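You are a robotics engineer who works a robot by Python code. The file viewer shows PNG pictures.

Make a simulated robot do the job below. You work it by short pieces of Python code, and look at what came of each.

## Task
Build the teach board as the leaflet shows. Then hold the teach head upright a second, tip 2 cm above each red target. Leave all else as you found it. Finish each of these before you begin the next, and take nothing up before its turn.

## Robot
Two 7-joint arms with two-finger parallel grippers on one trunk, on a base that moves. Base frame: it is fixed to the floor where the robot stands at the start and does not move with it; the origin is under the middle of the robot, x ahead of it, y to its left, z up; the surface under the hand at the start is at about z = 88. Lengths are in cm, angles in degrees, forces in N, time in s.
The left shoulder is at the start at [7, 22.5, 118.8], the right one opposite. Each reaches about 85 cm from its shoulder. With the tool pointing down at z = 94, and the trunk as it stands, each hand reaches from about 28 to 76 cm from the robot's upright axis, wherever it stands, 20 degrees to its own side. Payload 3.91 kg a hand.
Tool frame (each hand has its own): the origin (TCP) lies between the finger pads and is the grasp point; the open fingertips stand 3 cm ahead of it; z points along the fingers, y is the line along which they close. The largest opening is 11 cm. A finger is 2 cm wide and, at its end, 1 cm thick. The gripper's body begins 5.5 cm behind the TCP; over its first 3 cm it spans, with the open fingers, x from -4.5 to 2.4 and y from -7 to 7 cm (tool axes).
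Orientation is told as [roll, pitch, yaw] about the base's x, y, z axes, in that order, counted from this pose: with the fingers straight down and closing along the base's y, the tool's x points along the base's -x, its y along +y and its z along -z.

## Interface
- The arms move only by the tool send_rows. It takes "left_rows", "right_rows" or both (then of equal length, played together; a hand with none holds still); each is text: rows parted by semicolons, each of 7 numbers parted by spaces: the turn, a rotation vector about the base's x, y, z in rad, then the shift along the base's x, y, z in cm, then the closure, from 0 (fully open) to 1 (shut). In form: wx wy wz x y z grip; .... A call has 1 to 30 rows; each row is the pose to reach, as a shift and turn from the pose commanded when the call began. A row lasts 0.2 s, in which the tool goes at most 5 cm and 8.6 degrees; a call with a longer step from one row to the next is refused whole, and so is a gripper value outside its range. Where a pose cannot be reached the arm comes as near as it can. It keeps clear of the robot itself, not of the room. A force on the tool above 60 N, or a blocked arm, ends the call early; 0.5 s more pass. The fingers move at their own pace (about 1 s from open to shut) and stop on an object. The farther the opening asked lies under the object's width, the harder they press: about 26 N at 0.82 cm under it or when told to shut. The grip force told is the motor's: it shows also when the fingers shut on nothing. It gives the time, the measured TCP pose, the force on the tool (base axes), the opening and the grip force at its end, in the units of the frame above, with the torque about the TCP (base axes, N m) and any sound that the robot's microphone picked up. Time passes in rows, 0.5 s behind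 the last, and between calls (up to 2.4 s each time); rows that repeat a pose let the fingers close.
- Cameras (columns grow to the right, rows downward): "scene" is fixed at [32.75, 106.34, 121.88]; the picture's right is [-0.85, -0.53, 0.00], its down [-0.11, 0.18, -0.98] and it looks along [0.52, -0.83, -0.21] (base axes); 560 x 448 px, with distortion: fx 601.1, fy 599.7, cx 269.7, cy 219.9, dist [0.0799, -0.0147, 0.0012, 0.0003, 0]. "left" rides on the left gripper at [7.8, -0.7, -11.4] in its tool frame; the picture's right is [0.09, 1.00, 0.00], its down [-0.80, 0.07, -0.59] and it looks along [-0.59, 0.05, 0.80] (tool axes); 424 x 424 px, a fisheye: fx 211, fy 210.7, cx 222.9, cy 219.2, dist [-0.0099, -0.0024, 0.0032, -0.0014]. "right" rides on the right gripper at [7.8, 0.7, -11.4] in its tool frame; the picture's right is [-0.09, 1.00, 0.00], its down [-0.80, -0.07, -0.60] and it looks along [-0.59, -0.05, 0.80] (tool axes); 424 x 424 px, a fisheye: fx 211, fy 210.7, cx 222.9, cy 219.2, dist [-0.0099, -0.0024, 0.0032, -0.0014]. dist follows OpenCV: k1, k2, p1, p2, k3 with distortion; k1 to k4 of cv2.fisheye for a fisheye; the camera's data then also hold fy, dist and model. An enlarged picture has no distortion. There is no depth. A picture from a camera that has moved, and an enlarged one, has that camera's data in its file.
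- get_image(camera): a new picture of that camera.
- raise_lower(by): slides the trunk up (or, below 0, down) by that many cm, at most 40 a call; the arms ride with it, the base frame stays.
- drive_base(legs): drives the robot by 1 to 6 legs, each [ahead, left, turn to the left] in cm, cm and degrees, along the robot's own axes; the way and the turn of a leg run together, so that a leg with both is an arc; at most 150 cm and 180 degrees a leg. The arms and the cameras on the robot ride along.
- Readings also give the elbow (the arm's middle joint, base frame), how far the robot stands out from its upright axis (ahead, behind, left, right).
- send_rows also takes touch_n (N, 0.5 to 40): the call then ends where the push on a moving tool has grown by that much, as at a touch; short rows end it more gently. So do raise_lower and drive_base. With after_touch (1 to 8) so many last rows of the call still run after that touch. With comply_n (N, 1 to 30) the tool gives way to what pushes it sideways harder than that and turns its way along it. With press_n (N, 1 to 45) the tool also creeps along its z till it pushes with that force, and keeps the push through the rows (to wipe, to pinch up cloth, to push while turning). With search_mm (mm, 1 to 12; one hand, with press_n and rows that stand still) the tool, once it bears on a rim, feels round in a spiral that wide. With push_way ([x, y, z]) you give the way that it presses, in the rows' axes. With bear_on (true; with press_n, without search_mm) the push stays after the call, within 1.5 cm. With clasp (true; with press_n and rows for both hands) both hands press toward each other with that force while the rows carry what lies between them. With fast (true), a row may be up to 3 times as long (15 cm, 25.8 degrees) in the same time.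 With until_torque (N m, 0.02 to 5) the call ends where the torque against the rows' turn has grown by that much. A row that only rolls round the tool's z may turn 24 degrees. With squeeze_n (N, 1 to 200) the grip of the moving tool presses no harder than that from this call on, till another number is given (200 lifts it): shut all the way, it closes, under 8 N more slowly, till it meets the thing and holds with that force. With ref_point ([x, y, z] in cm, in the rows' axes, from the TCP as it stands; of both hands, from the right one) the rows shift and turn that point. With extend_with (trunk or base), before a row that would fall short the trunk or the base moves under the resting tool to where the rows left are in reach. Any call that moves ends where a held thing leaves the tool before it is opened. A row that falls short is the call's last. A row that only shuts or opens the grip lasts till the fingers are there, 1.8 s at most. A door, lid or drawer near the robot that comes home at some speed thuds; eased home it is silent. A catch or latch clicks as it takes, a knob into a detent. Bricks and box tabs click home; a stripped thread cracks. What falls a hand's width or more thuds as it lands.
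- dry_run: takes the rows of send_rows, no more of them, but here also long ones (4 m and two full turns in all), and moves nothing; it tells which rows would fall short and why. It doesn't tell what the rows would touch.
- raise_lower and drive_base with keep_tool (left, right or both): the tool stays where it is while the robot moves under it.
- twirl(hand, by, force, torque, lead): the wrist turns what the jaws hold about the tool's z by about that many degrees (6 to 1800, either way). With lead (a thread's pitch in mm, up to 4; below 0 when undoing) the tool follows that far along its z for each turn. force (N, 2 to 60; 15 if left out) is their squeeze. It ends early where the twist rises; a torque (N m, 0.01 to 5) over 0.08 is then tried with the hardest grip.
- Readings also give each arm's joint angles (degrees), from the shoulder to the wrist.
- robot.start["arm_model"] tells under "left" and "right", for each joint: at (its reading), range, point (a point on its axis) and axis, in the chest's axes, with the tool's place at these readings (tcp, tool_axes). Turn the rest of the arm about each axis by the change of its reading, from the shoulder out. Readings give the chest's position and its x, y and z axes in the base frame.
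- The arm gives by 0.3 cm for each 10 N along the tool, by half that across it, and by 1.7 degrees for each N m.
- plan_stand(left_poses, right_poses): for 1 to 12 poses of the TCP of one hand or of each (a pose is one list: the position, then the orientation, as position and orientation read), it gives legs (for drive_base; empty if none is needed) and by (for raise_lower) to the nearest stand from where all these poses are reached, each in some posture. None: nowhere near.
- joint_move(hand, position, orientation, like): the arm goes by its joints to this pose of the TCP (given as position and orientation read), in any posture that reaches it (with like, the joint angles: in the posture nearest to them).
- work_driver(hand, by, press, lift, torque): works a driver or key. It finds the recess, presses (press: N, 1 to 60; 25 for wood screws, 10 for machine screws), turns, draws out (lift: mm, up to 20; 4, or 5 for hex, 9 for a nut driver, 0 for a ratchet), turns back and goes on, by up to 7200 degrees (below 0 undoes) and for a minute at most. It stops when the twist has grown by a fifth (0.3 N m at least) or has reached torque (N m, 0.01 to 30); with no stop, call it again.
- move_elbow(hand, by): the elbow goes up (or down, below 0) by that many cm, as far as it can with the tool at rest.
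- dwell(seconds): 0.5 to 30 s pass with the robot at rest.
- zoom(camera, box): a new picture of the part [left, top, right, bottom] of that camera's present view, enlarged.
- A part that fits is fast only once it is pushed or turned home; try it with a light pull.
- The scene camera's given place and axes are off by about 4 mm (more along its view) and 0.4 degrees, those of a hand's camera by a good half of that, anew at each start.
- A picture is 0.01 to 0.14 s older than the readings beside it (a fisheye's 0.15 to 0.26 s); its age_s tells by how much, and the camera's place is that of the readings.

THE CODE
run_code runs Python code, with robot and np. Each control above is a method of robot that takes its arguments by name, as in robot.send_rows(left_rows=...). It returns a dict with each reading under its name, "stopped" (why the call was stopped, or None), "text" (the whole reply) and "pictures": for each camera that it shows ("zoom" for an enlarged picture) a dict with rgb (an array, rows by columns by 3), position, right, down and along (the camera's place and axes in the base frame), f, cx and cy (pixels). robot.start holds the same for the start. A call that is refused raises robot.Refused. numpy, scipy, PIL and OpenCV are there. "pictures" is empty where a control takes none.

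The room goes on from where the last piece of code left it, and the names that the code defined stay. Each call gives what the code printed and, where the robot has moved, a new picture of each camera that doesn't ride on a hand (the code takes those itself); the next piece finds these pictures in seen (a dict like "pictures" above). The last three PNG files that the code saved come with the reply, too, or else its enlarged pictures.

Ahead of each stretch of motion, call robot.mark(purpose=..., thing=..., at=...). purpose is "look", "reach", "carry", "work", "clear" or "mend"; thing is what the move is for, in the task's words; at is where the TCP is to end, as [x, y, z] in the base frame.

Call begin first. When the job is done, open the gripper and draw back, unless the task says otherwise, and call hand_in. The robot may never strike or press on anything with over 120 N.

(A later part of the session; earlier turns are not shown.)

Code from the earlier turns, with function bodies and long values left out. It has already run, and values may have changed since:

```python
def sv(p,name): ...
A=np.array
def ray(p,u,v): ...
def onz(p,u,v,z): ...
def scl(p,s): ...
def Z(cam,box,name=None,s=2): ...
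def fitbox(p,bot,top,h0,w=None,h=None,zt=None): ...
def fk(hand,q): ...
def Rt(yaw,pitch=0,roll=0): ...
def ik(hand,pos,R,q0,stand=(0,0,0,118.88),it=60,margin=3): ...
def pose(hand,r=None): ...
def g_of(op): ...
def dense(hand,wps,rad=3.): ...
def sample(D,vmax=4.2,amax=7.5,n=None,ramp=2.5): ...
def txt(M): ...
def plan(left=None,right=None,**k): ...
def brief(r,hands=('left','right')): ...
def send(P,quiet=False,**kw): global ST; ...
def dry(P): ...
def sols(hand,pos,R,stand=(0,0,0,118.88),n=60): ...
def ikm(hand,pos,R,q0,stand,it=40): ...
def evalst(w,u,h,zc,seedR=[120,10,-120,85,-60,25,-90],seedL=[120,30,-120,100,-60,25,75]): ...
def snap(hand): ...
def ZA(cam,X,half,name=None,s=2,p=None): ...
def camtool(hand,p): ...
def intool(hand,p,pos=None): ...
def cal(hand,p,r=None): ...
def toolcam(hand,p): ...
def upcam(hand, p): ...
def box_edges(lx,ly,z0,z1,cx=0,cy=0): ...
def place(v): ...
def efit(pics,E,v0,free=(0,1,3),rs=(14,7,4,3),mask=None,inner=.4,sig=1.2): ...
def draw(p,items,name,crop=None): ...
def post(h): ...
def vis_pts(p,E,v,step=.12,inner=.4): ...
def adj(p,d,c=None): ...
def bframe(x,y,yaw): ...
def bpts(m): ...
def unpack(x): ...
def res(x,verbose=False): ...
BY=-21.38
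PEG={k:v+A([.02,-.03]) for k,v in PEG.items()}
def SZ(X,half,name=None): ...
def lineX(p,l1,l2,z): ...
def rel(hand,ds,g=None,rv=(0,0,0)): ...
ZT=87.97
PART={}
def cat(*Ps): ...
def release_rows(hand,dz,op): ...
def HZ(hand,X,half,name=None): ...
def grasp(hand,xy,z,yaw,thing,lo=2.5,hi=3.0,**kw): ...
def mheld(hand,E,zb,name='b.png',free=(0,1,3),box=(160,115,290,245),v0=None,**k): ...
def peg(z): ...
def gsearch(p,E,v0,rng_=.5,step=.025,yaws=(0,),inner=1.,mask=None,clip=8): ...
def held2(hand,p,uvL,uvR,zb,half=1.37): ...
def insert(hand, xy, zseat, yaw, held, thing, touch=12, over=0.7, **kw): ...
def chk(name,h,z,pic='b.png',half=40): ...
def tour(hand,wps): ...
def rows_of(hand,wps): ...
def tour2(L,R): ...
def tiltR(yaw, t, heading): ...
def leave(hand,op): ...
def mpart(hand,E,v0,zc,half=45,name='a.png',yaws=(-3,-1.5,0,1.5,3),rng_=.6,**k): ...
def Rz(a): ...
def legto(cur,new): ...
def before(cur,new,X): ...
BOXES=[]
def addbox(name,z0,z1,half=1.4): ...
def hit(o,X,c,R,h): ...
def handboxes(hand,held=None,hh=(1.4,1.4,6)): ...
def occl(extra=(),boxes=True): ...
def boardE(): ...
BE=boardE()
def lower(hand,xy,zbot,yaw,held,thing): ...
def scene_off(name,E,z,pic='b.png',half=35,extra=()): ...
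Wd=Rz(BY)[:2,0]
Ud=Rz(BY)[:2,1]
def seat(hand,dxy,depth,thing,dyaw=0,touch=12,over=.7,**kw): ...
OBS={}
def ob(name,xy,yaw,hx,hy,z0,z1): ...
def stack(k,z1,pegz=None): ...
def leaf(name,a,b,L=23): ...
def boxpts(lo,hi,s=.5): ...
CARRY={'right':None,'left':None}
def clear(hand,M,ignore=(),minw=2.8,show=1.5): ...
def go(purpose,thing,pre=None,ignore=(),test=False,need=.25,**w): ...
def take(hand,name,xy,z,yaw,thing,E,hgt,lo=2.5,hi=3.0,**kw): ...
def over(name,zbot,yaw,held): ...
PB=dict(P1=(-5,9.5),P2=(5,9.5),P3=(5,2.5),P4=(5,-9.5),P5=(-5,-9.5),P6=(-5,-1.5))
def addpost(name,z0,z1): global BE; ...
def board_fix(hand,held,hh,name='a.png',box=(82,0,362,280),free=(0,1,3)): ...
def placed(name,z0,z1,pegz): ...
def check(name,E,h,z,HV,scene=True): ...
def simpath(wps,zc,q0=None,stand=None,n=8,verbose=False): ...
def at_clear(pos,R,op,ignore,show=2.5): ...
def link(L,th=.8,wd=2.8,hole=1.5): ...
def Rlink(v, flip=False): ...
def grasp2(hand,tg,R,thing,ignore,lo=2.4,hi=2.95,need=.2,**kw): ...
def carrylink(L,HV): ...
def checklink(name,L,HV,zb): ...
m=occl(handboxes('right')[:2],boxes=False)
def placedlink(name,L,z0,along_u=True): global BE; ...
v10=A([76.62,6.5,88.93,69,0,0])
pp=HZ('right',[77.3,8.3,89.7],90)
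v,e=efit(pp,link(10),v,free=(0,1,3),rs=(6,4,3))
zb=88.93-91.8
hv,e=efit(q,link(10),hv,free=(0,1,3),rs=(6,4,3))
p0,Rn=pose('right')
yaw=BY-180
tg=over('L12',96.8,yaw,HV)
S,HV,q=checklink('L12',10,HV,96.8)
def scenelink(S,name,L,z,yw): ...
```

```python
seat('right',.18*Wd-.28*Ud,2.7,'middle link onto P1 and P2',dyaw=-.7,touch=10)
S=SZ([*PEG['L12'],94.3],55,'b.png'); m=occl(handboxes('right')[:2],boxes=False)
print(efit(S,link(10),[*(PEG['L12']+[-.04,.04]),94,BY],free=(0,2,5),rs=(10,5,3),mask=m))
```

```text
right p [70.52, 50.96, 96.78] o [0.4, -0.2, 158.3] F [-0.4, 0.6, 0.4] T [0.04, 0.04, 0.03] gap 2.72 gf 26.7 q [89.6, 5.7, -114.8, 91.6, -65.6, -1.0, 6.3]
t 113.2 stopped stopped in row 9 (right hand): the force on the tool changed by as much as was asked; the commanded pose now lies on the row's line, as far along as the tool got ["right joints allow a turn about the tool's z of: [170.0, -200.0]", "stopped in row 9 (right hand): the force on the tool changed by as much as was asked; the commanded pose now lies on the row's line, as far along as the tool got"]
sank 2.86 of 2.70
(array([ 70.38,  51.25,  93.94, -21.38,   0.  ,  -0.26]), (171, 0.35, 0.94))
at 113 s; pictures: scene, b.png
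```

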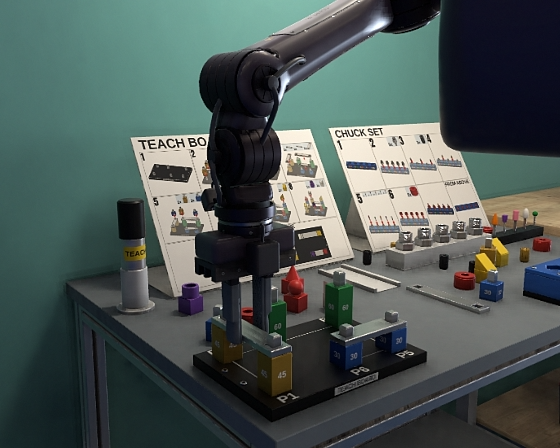

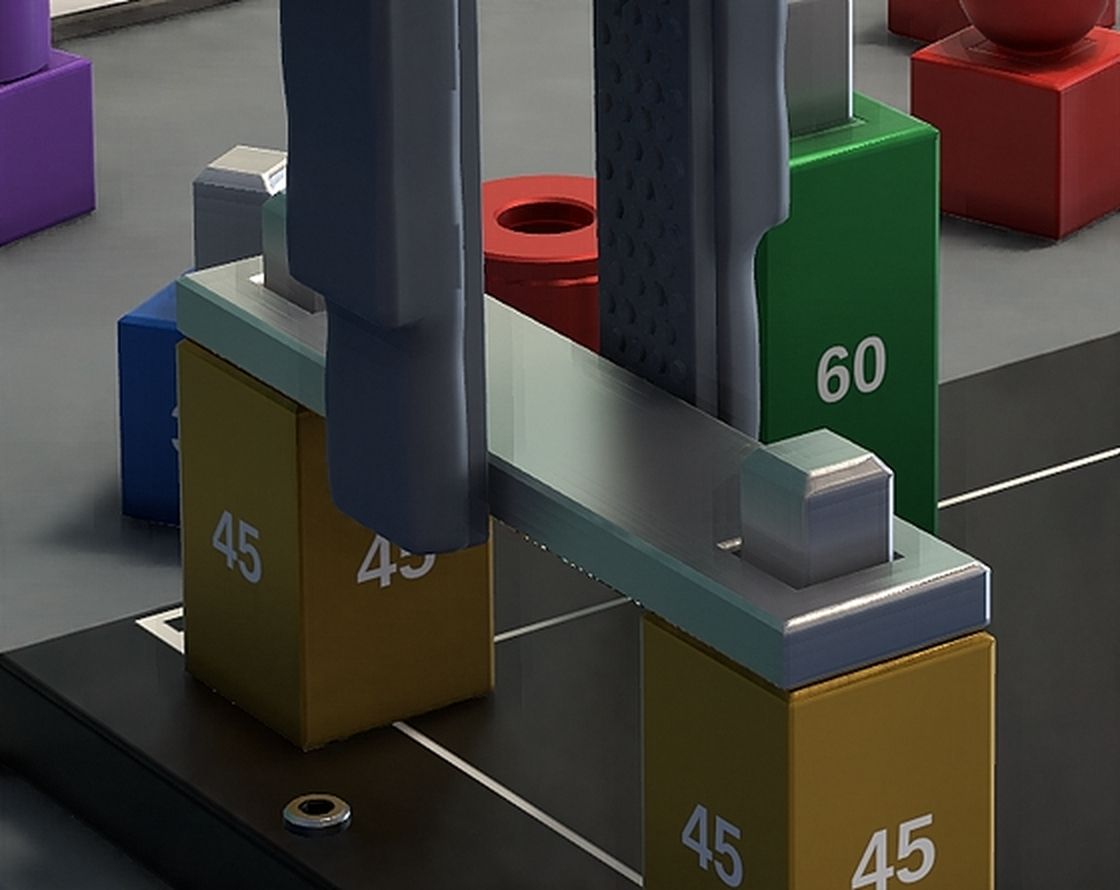

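```python
placedlink('L12',10,93.93,False)
p0,_=pose('right'); v12=PART['link12']
go('reach','long link',pre=leave('right',4.6),right=[([p0[0],p0[1],102.4],-201.4,None,3),([62,22,102.4],-201,None,5),([v12[0],v12[1],97],-201.1,None)])
pp=HZ('right',[61.5,7.8,88.8],100)
v=gsearch(pp,link(12),v12,rng_=.6,step=.03,yaws=(-1.5,0,1.5)); v,e=efit(pp,link(12),v,free=(0,1,3),rs=(6,4,3)); print(v,e); draw(pp,[(link(12),v)],'a.png')
raw=snap('right'); print('cam-in-tool',camtool('right',raw)[0])
S=SZ([59.1,8.7,91.5],45,'b.png')
R9=cal('right',raw); R9_w=cal('right',Z('right',[290,70,424,230],'c.png'))
```

```text
clearance: {'L12': (0.69, 1.8)}
right p [59.19, 8.77, 96.91] o [0.0, 0.0, 158.9] F [0.1, -0.6, -0.3] T [-0.02, -0.04, -0.01] gap 4.6 gf 0.1 q [100.4, 79.8, -126.8, 105.3, -63.6, -5.1, -56.3]
t 117.9 stopped None ["right joints allow a turn about the tool's z of: [230.0, -110.0]"]
[ 59.31   8.75  87.97 -21.25   0.     0.  ] (202, 0.59, 0.91)
cam-in-tool [  7.81   0.72 -11.4 ]
at 118 s; pictures: scene, a.png, b.png, c.png
```

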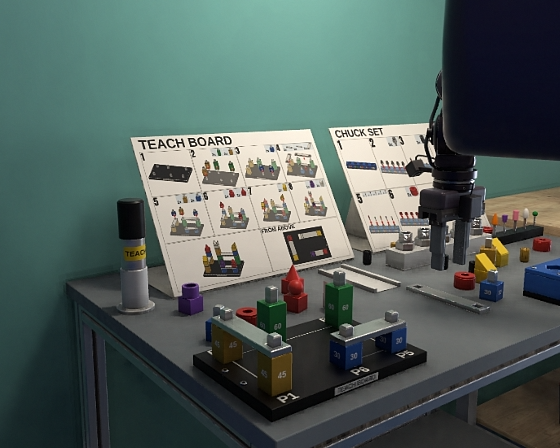

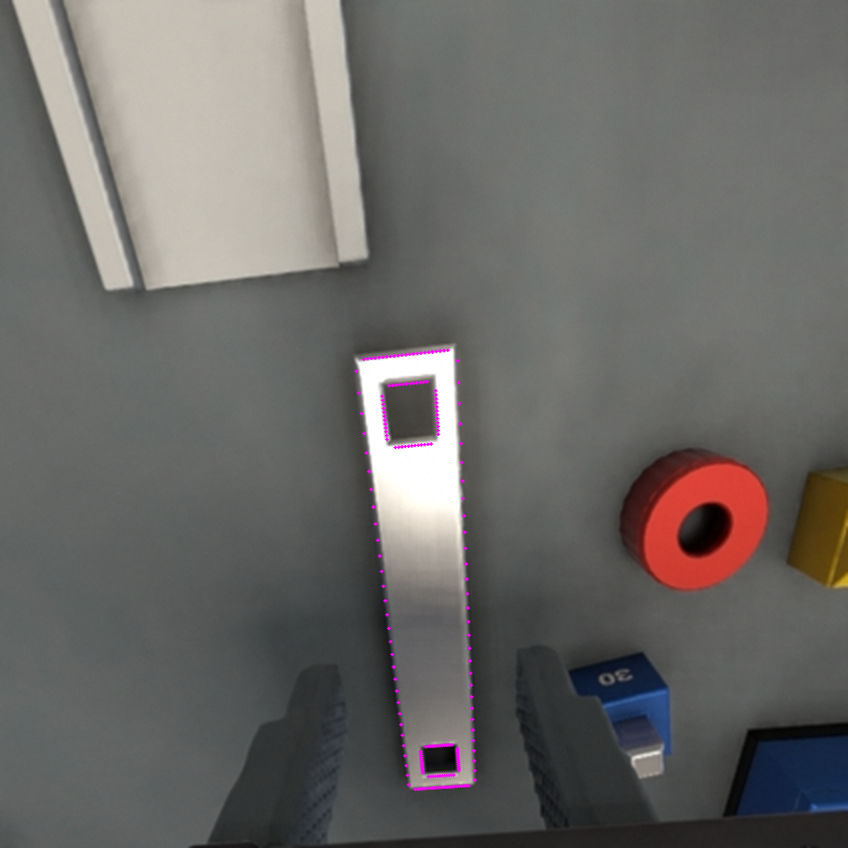

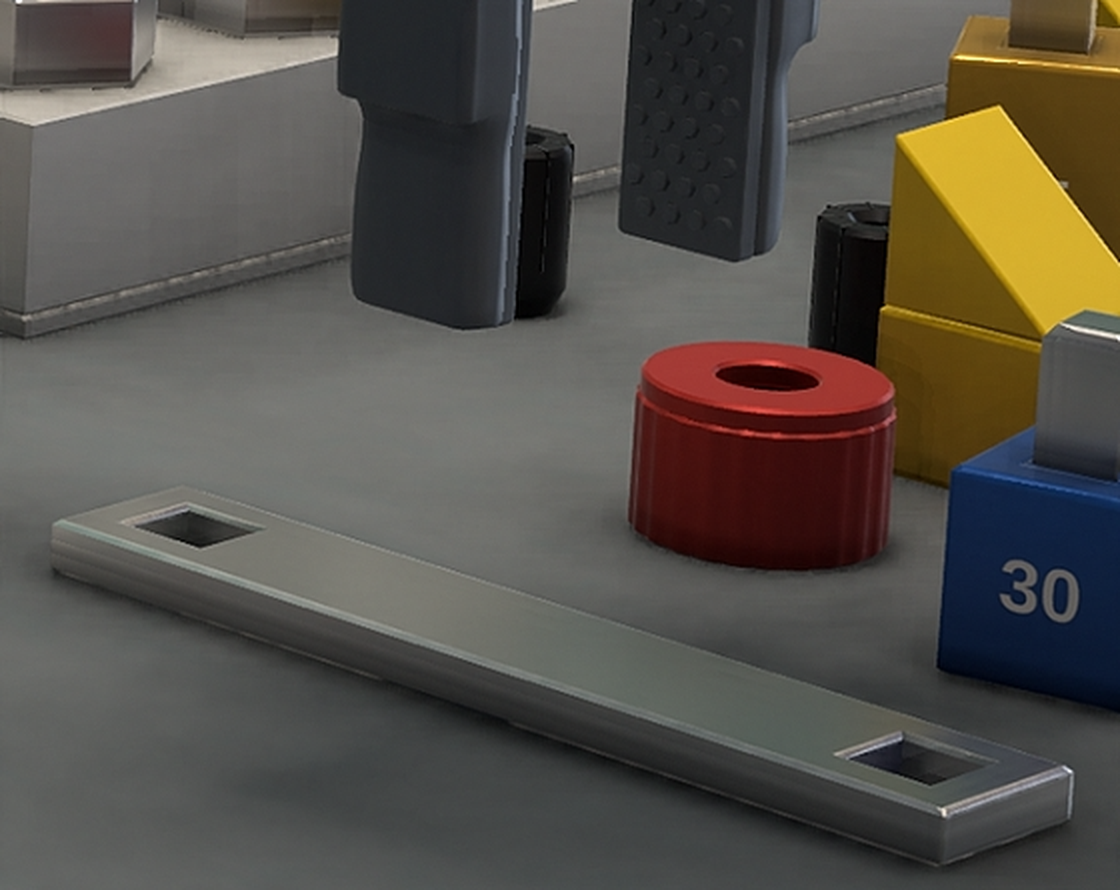

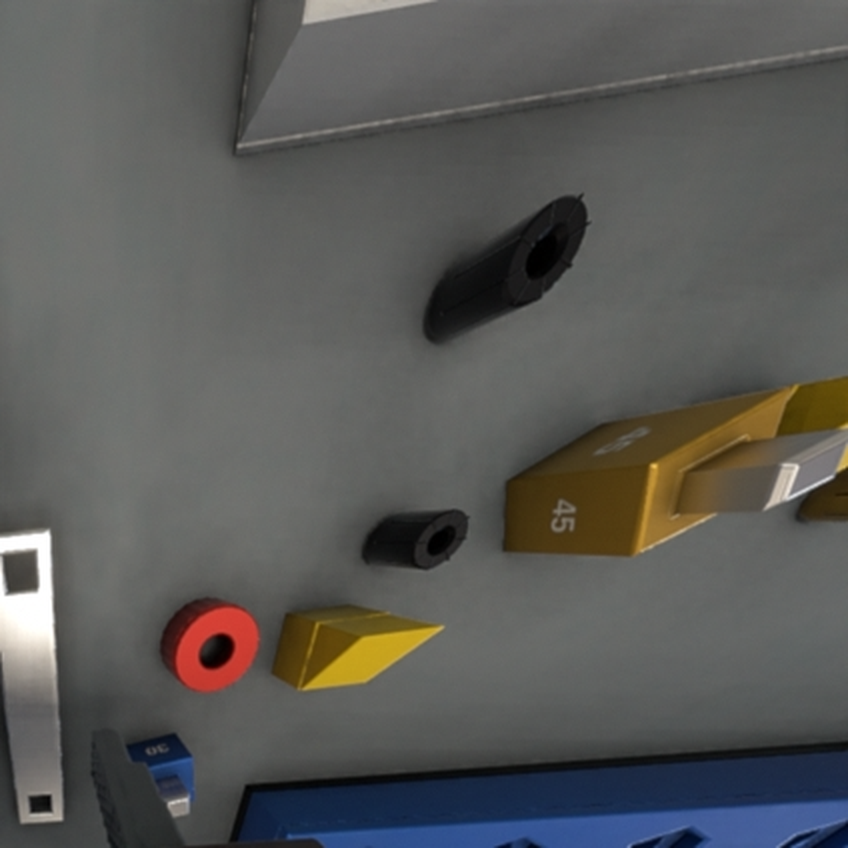

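```python
vs=gsearch(S,link(12),v12,rng_=1,step=.04); vs,e=efit(S,link(12),vs,rs=(8,5,3)); print(vs,e)
t,R=pose('right'); du=(t[:2]-v[:2])@Ud; u_pad=vs[:2]@Ud+du-2.38
for uv in [(619,234),(742,260)]:
    o,d=ray(S,*uv); X=o+d*(u_pad-o[:2]@Ud)/(d[:2]@Ud); print(X,(X[:2]-vs[:2])@Wd, 'reading tip z',t[2]-3)
```

```text
[ 59.31   8.79  87.97 -21.67   0.     0.  ] (251, 0.43, 0.96)
[59.23  6.24 93.86] 0.8491197644834615 reading tip z 93.91
[57.36  6.97 93.95] -1.1607580366003853 reading tip z 93.91
at 118 s; pictures: none, as the robot has not moved
```

```python
grasp2('right',[v[0],v[1],91.13],Rt(v[3]-180),'long link',('link12','table'))
OBS.pop('link12'); zb=ZT-91.13
q=upcam('right',Z('right',(140,55,310,225))); hv=gsearch(q,link(12),[0,0,zb,0],rng_=.6,step=.02); hv,e=efit(q,link(12),hv,free=(0,1,3),rs=(6,4,3)); print(hv,e); HV=hv[:4].copy(); carrylink(12,HV)
p0,Rn=pose('right'); yaw=BY-90; tg=over('L34',98.3,yaw,HV)
go('carry','long link',right=[([p0[0],p0[1],99],-200,None,3),([62,17,103],-165,None,5),([tg[0],tg[1],103],yaw,None,1.2),(tg,yaw,None)],ignore=('table',),amax=7)
S,HV,q=checklink('L34',12,HV,98.3); scenelink(S,'L34',12,98.3,BY+90)
```

```text
clearance: {}
right p [59.18, 8.92, 91.06] o [-0.2, -0.1, 158.9] F [0.9, 0.1, -0.2] T [0.0, -0.01, -0.01] gap 2.7 gf 25.9 q [88.0, 74.3, -124.6, 99.0, -53.8, -5.9, -57.0]
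t 120.1 stopped None ["right joints allow a turn about the tool's z of: [230.0, -120.0]"]
[-0.18 -0.   -3.16  0.19  0.    0.  ] (115, 0.5, 0.97)
clearance: {'P3_peg': (0.85, 17.0), 'P4_peg': (0.85, 17.0)}
right p [70.29, 36.87, 101.3] o [0.1, -0.1, -111.6] F [0.1, -0.4, -0.3] T [0.02, -0.03, 0.01] gap 2.7 gf 25.9 q [95.3, 32.3, -113.0, 106.0, -69.4, -1.4, -97.0]
t 124.7 stopped None ["right joints allow a turn about the tool's z of: [270.0, -90.0]"]
held [-0.18  0.02 -3.16  0.35  0.    0.  ] (111, 0.22, 0.93)
board [ 66.75  42.43  89.26 -21.15   0.     0.  ] (981, 0.48, 0.96)
held-peg w,u 0.34 -0.24 yaw err -0.09 bottom z 98.31
scene: 0.04 along h=(-0.64 w, -0.77 u), depth -0.21, pitch -0.3 (247, 0.51, 0.92)
at 125 s; pictures: scene, c.png, a.png, b.png
```

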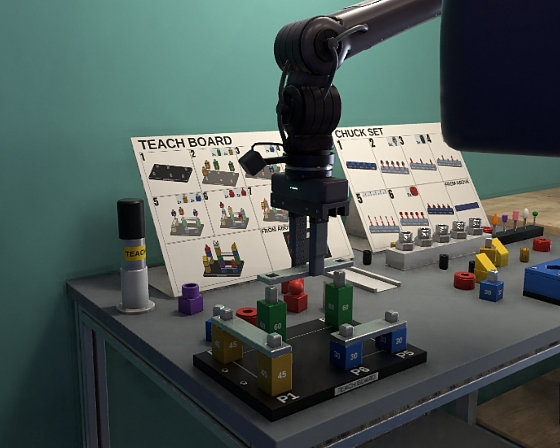

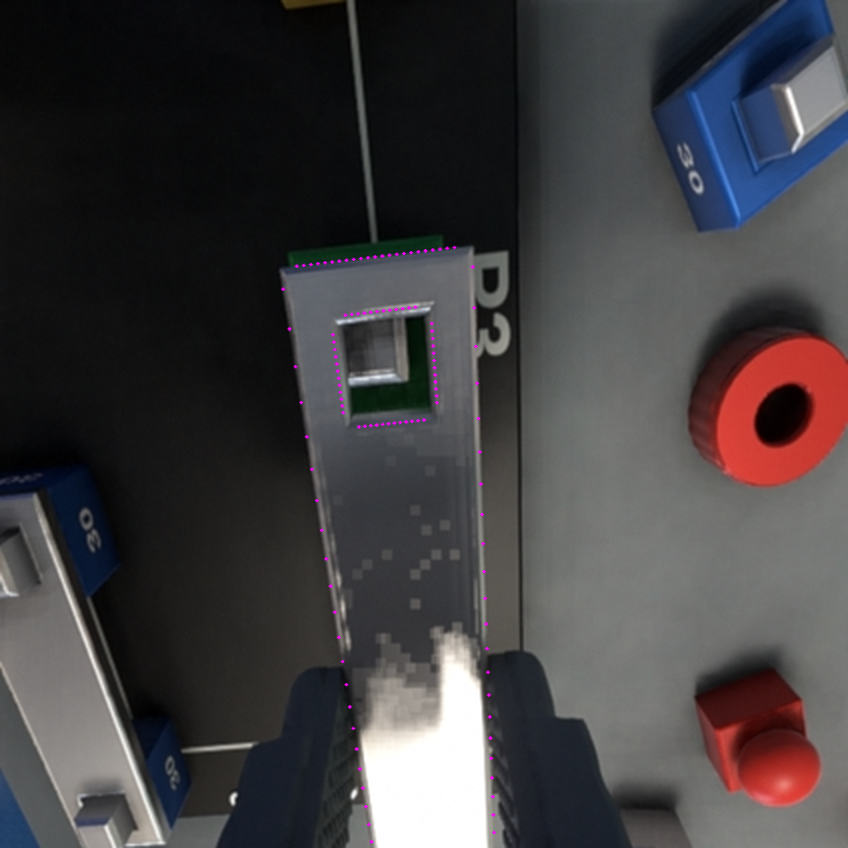

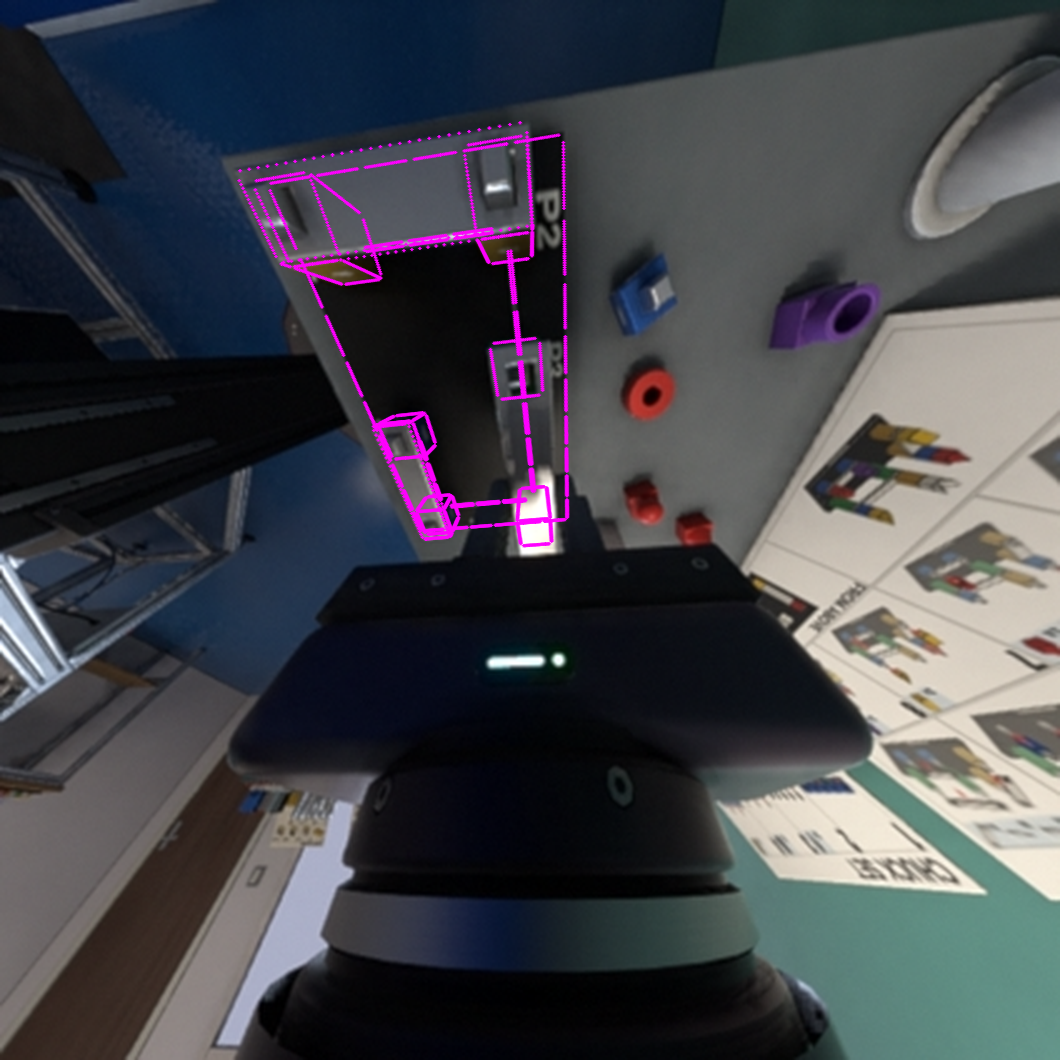

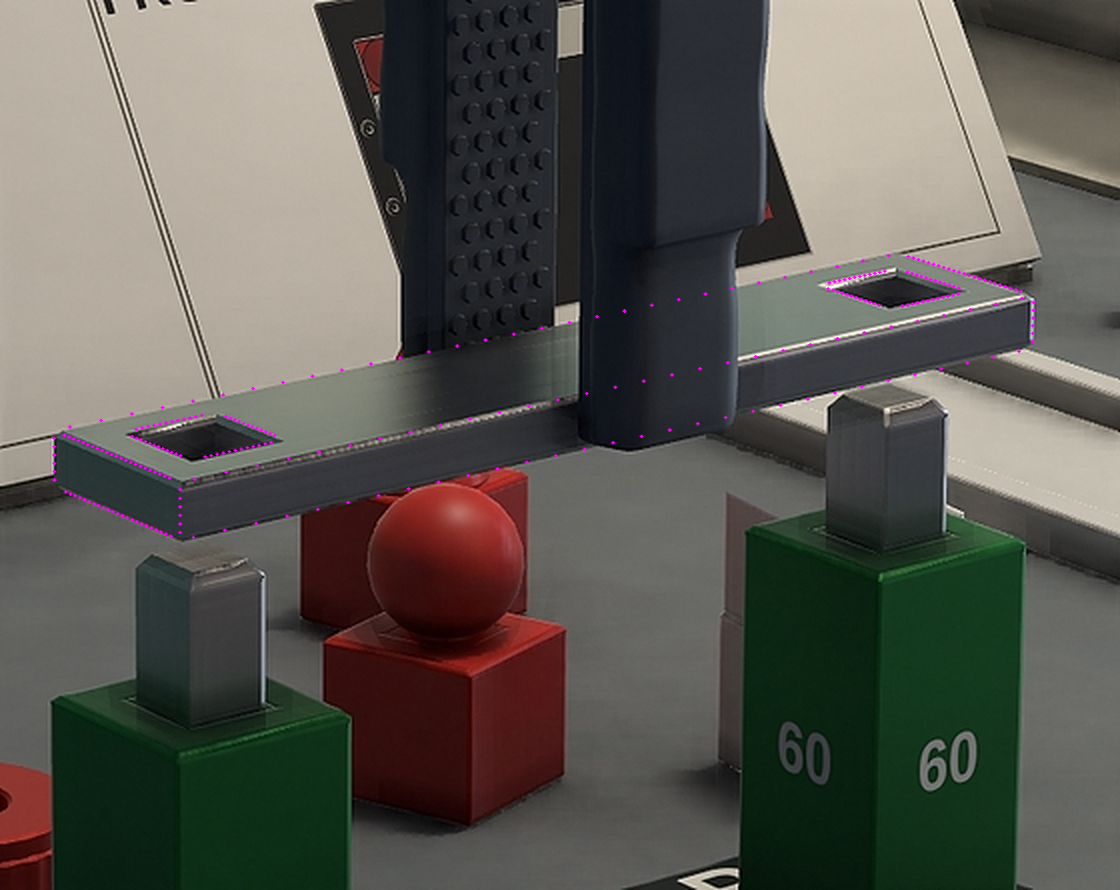

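```python
hole=onz(q,386,365,HV[2]+.8); pk=onz(q,371,349,HV[2]-.87); dd=Rz(BY-90)@(hole-pk); print('direct w,u',dd[:2]@Wd,dd[:2]@Ud)
dw=(.34+dd[:2]@Wd)/2; du=((-.24+dd[:2]@Ud)/2+(-.04-.64*dw)/.77)/2; print(dw,du)
seat('right',-dw*Wd-du*Ud,2.87,'long link onto P3 and P4',touch=10)
S=SZ([*PEG['L34'],95.8],55,'b.png'); m=occl(handboxes('right')[:2],boxes=False)
print(efit(S,link(12),[*(PEG['L34']+[-.04,.04]),95.5,BY+90],free=(0,2,5),rs=(10,5,3),mask=m))
```

```text
direct w,u 0.29426866500207316 -0.11066276641375958
0.3171343325010366 -0.2454358038116629
right p [70.28, 37.31, 98.62] o [0.1, -0.1, -111.5] F [-0.6, -1.0, -0.8] T [0.01, 0.06, 0.03] gap 2.7 gf 26.5 q [92.1, 30.8, -114.3, 103.6, -67.0, -3.8, -98.0]
t 127.0 stopped stopped in row 9 (right hand): the force on the tool changed by as much as was asked; the commanded pose now lies on the row's line, as far along as the tool got ["right joints allow a turn about the tool's z of: [270.0, -90.0]", "stopped in row 9 (right hand): the force on the tool changed by as much as was asked; the commanded pose now lies on the row's line, as far along as the tool got"]
sank 2.68 of 2.87
(array([70.42, 37.32, 95.44, 68.62,  0.  , -0.11]), (224, 0.4, 0.96))
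at 127 s; pictures: scene, b.png
```

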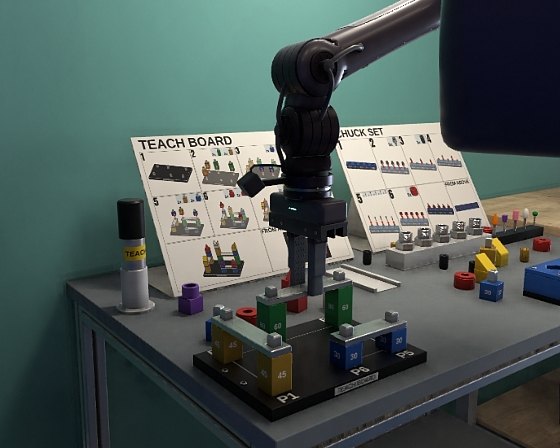

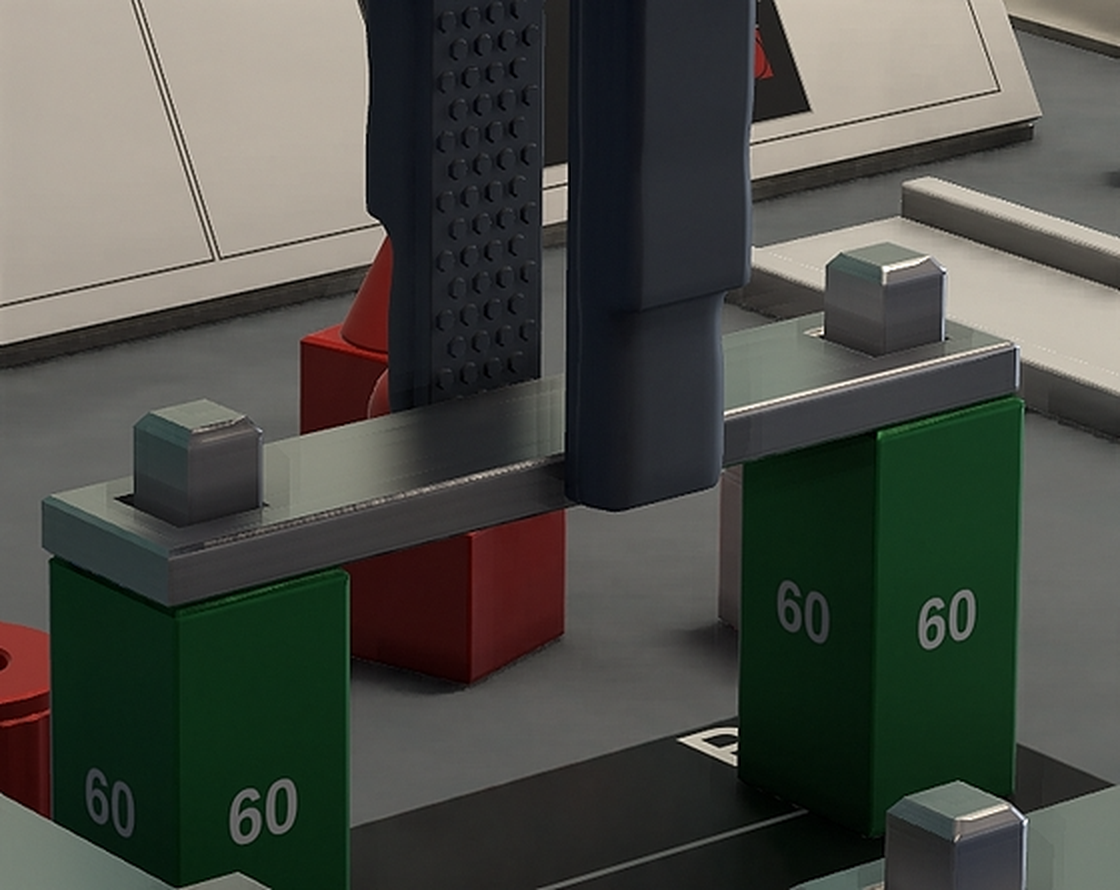

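```python
placedlink('L34',12,95.43)
g=PART['blueLnear']; print(at_clear([g[0],g[1],91.9],g[3]-90,4.4,('blueLnear','table')))
p0,_=pose('right')
go('reach','blue 30 post',pre=leave('right',4.5),right=[([p0[0],p0[1],102.2],-111,None,2),([77,40.3,102.2],-92,None,3),([g[0],g[1],99.3],g[3]-90,None)])
v,pp=mpart('right',post(3),g,90)
S=SZ([*PEG['L34'],95.8],55,'b.png')
```

```text
{'board': 1.93, 'P3_peg': 1.09, 'P3': 1.95, 'capL': 2.49, 'L34': 1.17}
clearance: {'L34': (0.8, 0.0)}
right p [81.66, 42.5, 99.63] o [-0.1, 0.3, -80.2] F [0.1, 0.7, -0.3] T [0.03, 0.03, 0.05] gap 4.52 gf 0.0 q [93.5, 9.4, -116.9, 72.7, -65.3, 11.0, -135.9]
t 129.7 stopped None ["right joints allow a turn about the tool's z of: [320.0, -50.0]"]
fit [81.52 42.48 87.97  9.5   0.    0.  ] (165, 0.5, 0.99)
at 130 s; pictures: scene, a.png, b.png
```

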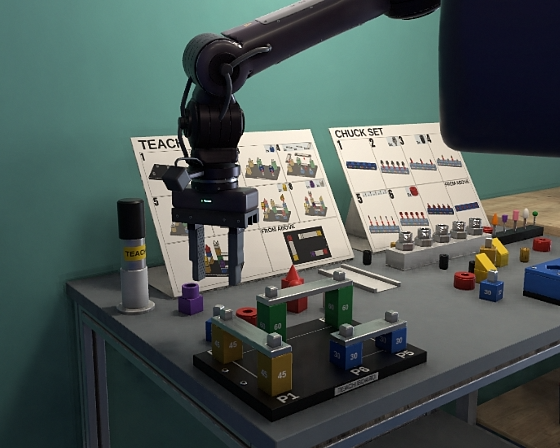

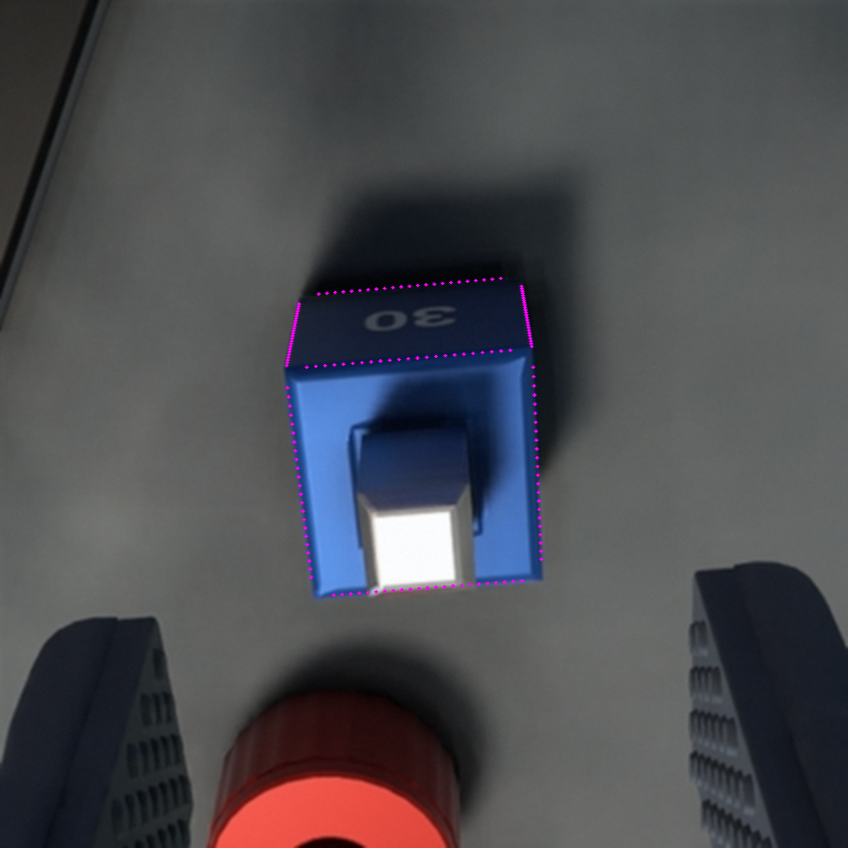

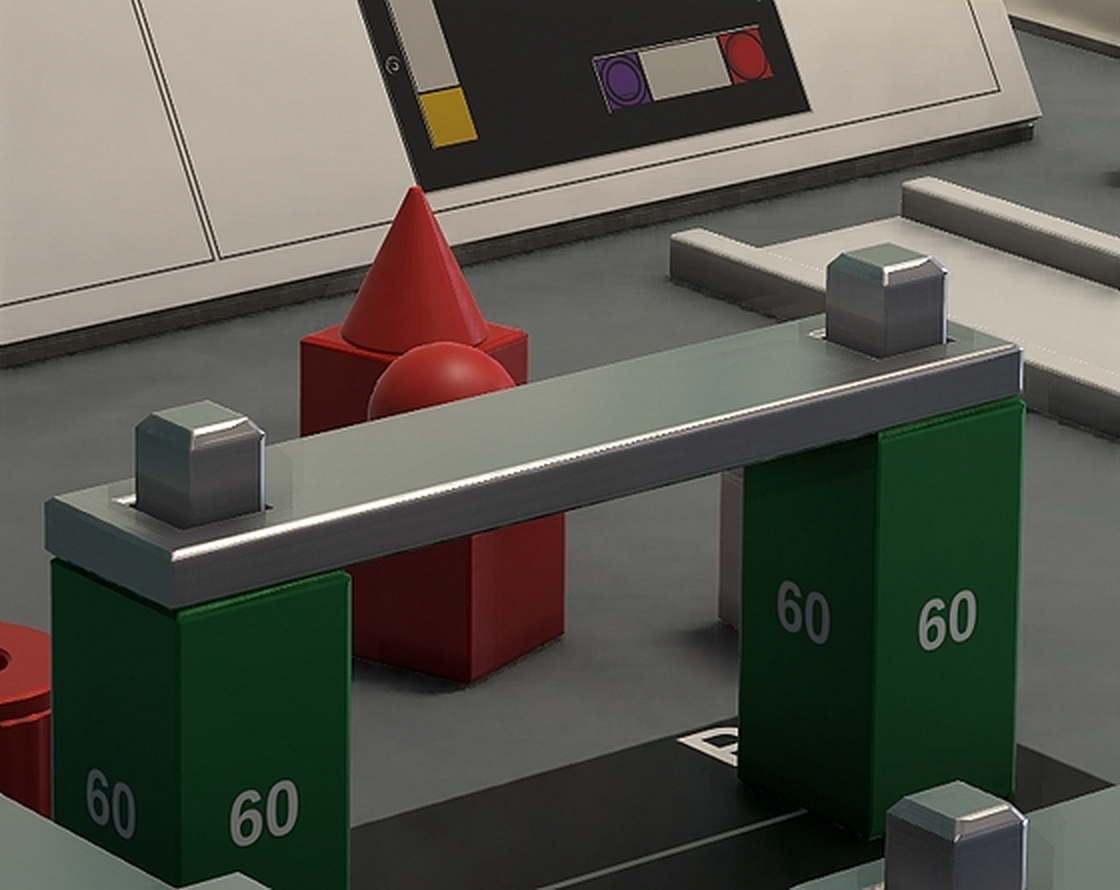

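```python
HV=take('right','blueLnear',v[:2],92.0,v[3]-90,'blue 30 post',post(3),5)
p0,_=pose('right'); yaw=BY-90; tg=over('P2',96.75,yaw,HV)
go('carry','blue 30 post',right=[([p0[0],p0[1],102.4],-84,None,3),([tg[0],tg[1],102.4],yaw,None,1.2),(tg,yaw,None)],ignore=('table',),vmax=3.5)
d=check('P2',post(3),3,96.75,HV); HZ('right',[*PEG['P2'],95],45,'c.png');
```

```text
clearance: {'P3_peg': (1.06, 6.0), 'L34': (1.27, 6.0), 'board': (1.76, 5.0)}
right p [81.46, 42.24, 91.83] o [0.2, -0.1, -80.4] F [0.1, 0.5, 0.4] T [0.0, -0.02, 0.0] gap 2.7 gf 25.6 q [85.0, 5.9, -121.2, 64.8, -58.6, 7.8, -138.2]
t 132.2 stopped None ["right joints allow a turn about the tool's z of: [340.0, -50.0]"]
held [-0.14  0.01 -3.86  0.    0.    0.  ] (163, 0.64, 0.83)
clearance: {'P2_peg': (0.8, 10.0), 'P3_peg': (0.89, 0.2), 'L34': (1.07, 0.0)}
right p [74.84, 49.3, 100.66] o [-0.4, -0.1, -111.4] F [0.0, -0.6, 0.0] T [0.0, 0.01, -0.03] gap 2.7 gf 26.6 q [92.2, 7.8, -110.5, 86.6, -69.8, 3.5, -90.9]
t 134.6 stopped None ["right joints allow a turn about the tool's z of: [270.0, -100.0]"]
board [ 66.83  42.5   89.23 -21.4    0.     0.  ] (825, 0.37, 0.96)
held-peg w,u -0.04 -0.11 yaw err -0.00 bottom z 97.00
scene: held part lies 0.01 along [-0.8 -0.6  0. ] depth 0.15 (107, 0.44, 0.95)
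h in w,u -0.5268289314107422 -0.8499713389453879 hand predicts 0.11
at 135 s; pictures: scene, a.png, b.png, c.png
```

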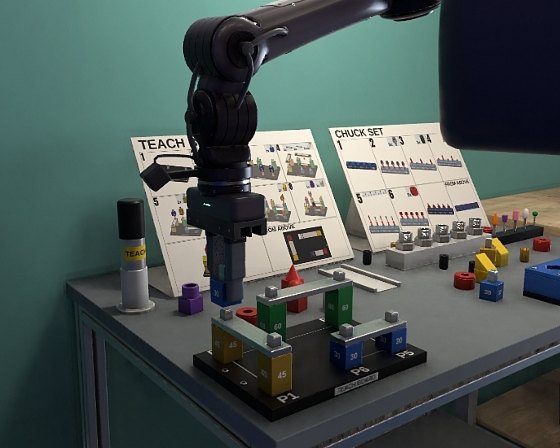

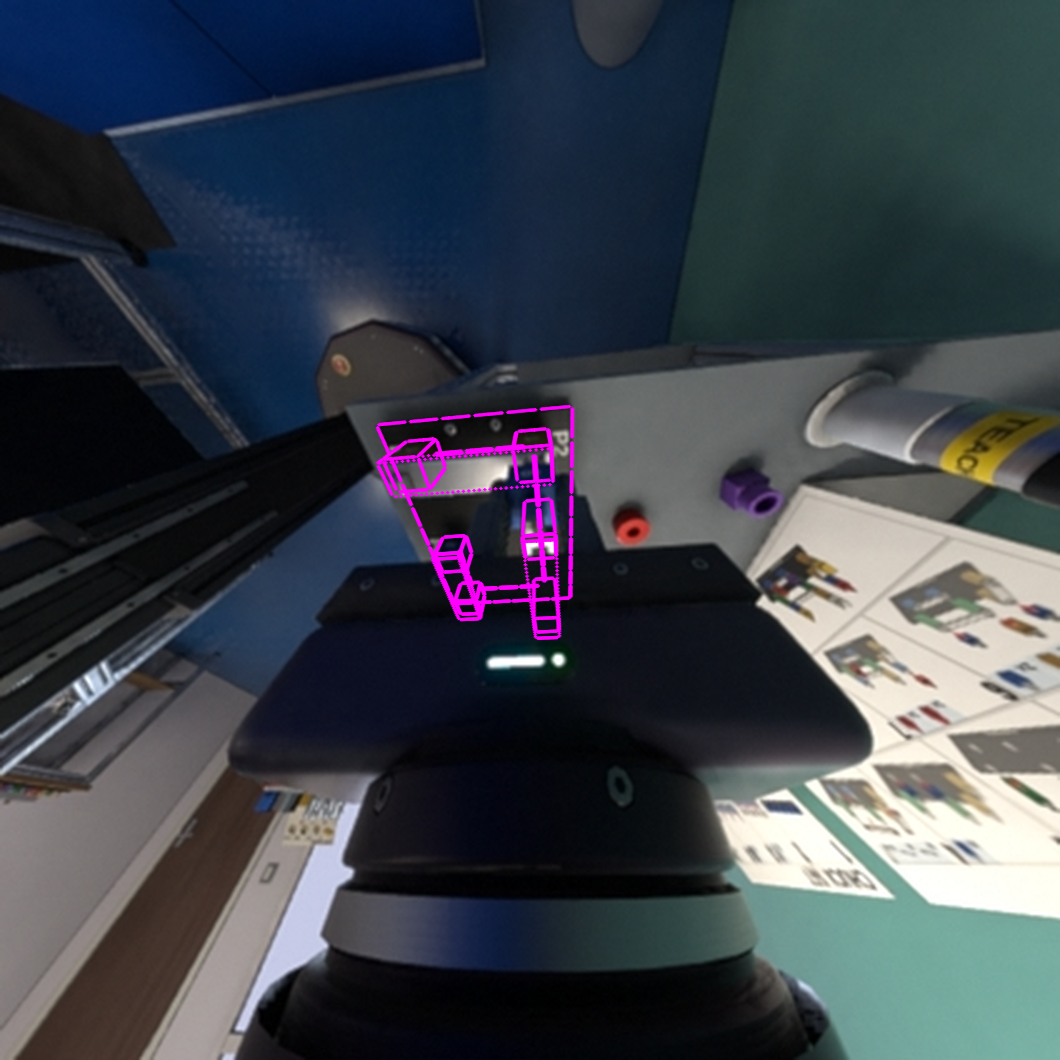

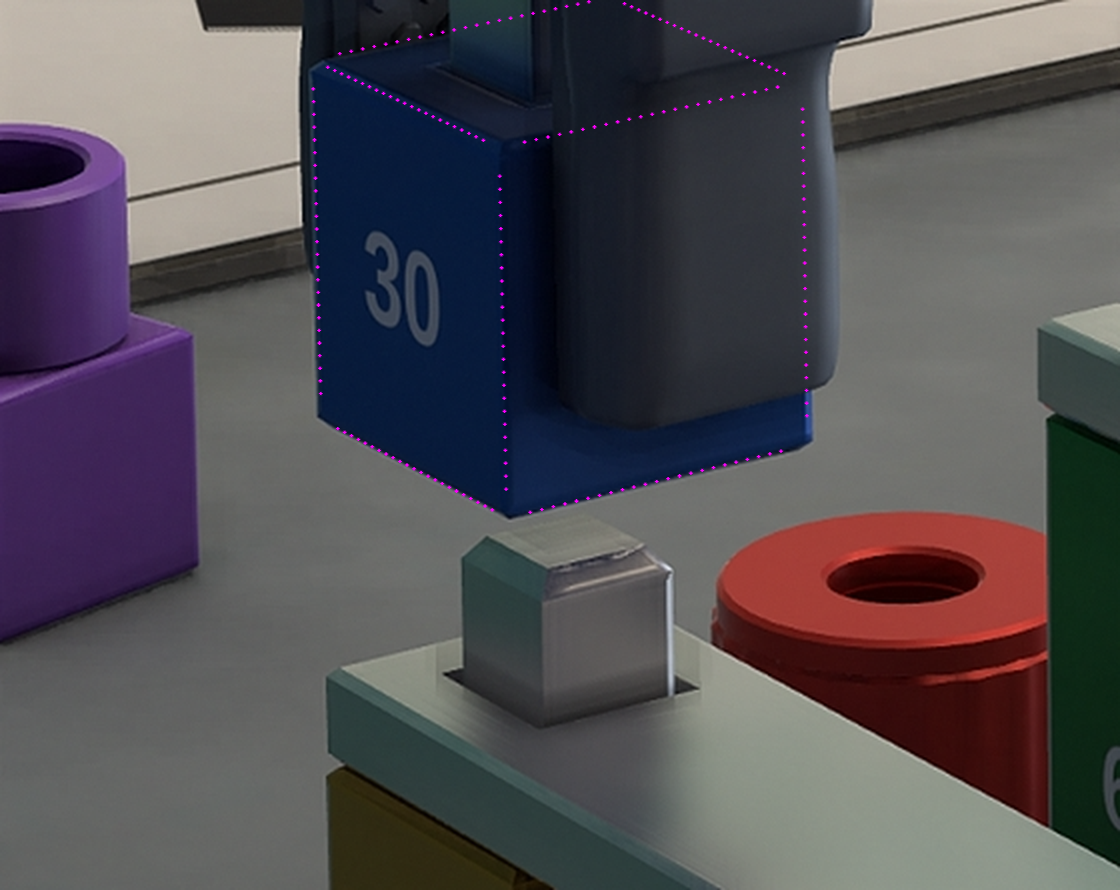

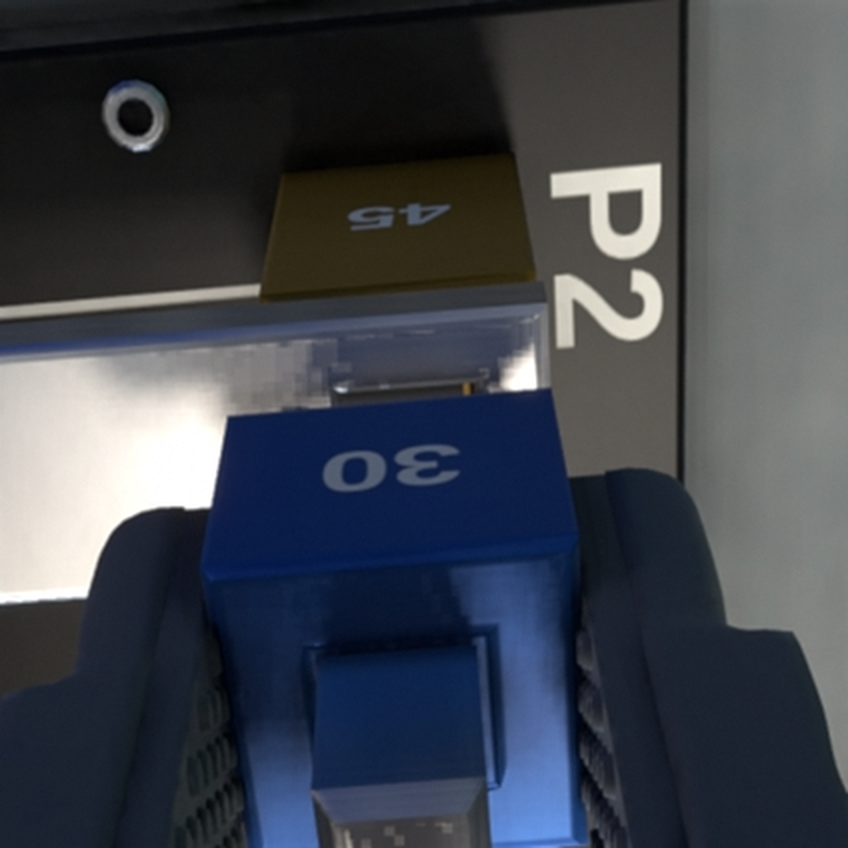

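```python
seat('right',.06*Wd+.02*Ud,2.15,'blue 30 post onto P2',touch=10)
chk('P2',3,94.7);
```

```text
right p [74.9, 49.37, 98.67] o [-0.4, -0.2, -111.4] F [-0.8, -1.4, -0.7] T [-0.05, 0.06, 0.01] gap 2.7 gf 25.9 q [90.1, 6.8, -112.0, 84.2, -68.2, 2.4, -92.0]
t 136.6 stopped stopped in row 7 (right hand): the force on the tool changed by as much as was asked; the commanded pose now lies on the row's line, as far along as the tool got ["right joints allow a turn about the tool's z of: [270.0, -100.0]", "stopped in row 7 (right hand): the force on the tool changed by as much as was asked; the commanded pose now lies on the row's line, as far along as the tool got"]
sank 1.99 of 2.15
scene: dz -0.02 dx 0.10 (174, 0.29, 0.99)
at 137 s; pictures: scene, b.png
```

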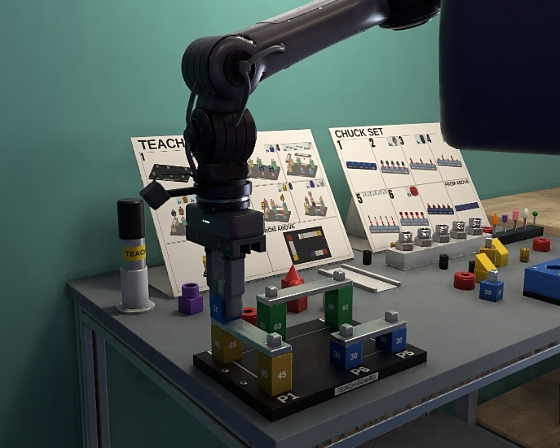

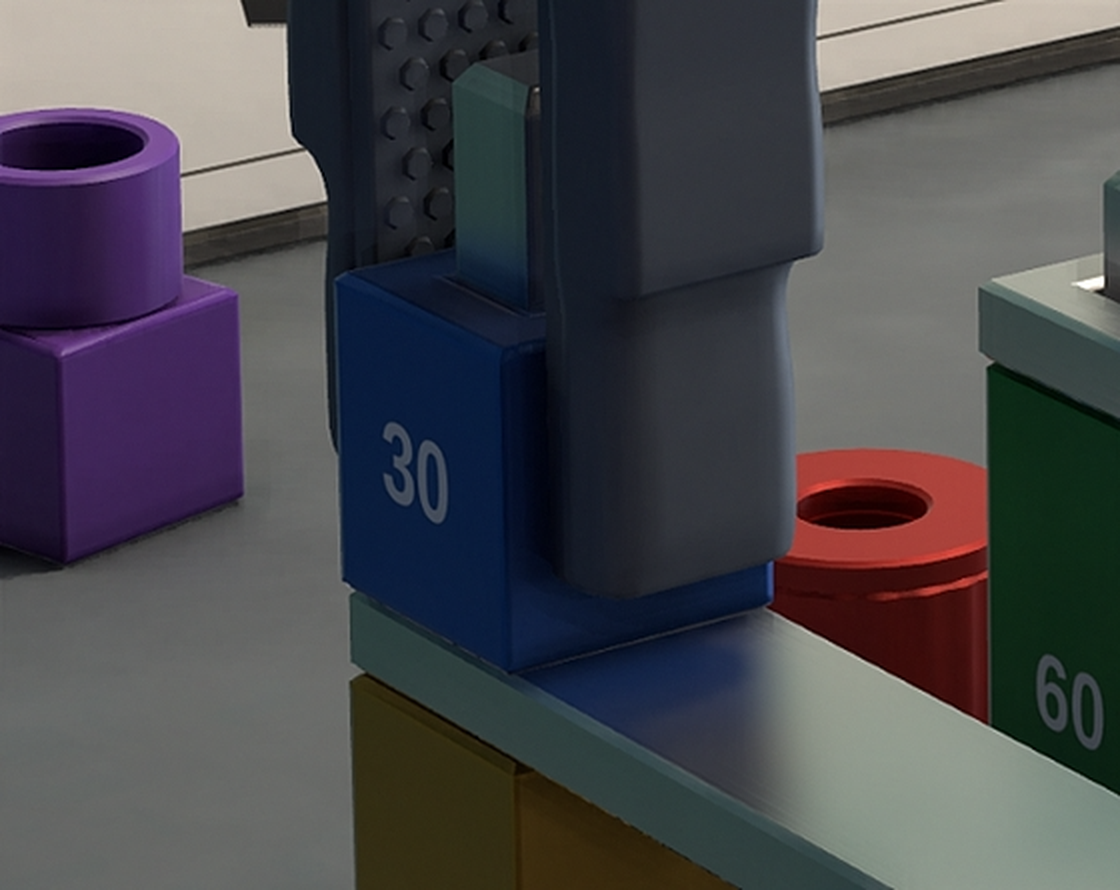

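```python
placed('P2',94.73,97.73,99.75)
g=PART['gold3']; print(at_clear([g[0],g[1],92.3],g[3]-270,4.4,('gold3','table')))
p0,_=pose('right')
W_=[([p0[0],p0[1],104.2],-112,None,2.5),([66,20,104],-185,None,8),([g[0],g[1],100],g[3]-270,None)]
pre=leave('right',4.5)
P=go('reach','third gold 45 post',pre=pre,right=W_,test=True)
tour('right',[(w[0],w[1]) for w in W_]+[([g[0],g[1],92.3],g[3]-270),([g[0],g[1],100],g[3]-270),([66,20,104.5],-280),([*PEG['P3'],104.5],-291.4),([*PEG['P3'],100.5],-291.4),([*PEG['P3'],107],-291.4),([53,3.9,99],-280),([53,3.9,91.8],-280),([53,3.9,99],-280),([*PEG['P4'],103],-291.4)])
```

```text
{'wedge2': 1.43}
clearance: {'P2': (0.69, 2.5), 'L12': (0.95, 0.0), 'P2_peg': (1.49, 2.2)}
25 rows every row is in reach
every row is in reach
at 137 s; pictures: scene
```

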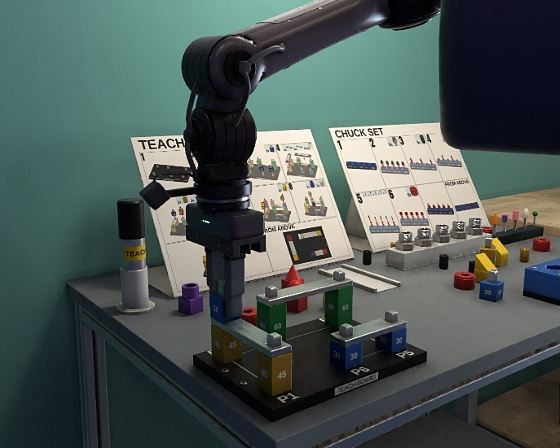

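```python
go('reach','third gold 45 post',pre=pre,right=W_)
v,pp=mpart('right',post(4.5),g,91)
R10=cal('right',snap('right')); sv(scl(R10,2),'b.png'); R10_w=HZ('right',[56.8,-18,91],45,'c.png')
```

```text
clearance: {'P2': (0.69, 2.5), 'L12': (0.95, 0.0), 'P2_peg': (1.49, 2.2)}
right p [57.78, -13.35, 99.91] o [0.3, 0.3, 97.3] F [0.0, -0.3, 0.5] T [-0.01, -0.02, 0.01] gap 4.52 gf 0.0 q [89.1, 75.7, -112.9, 58.6, -69.2, 11.6, -33.3]
t 143.2 stopped None ["right joints allow a turn about the tool's z of: [210.0, -140.0]"]
fit [ 57.78 -13.48  87.97   8.09   0.     0.  ] (174, 0.52, 0.98)
at 143 s; pictures: scene, a.png, b.png, c.png
```

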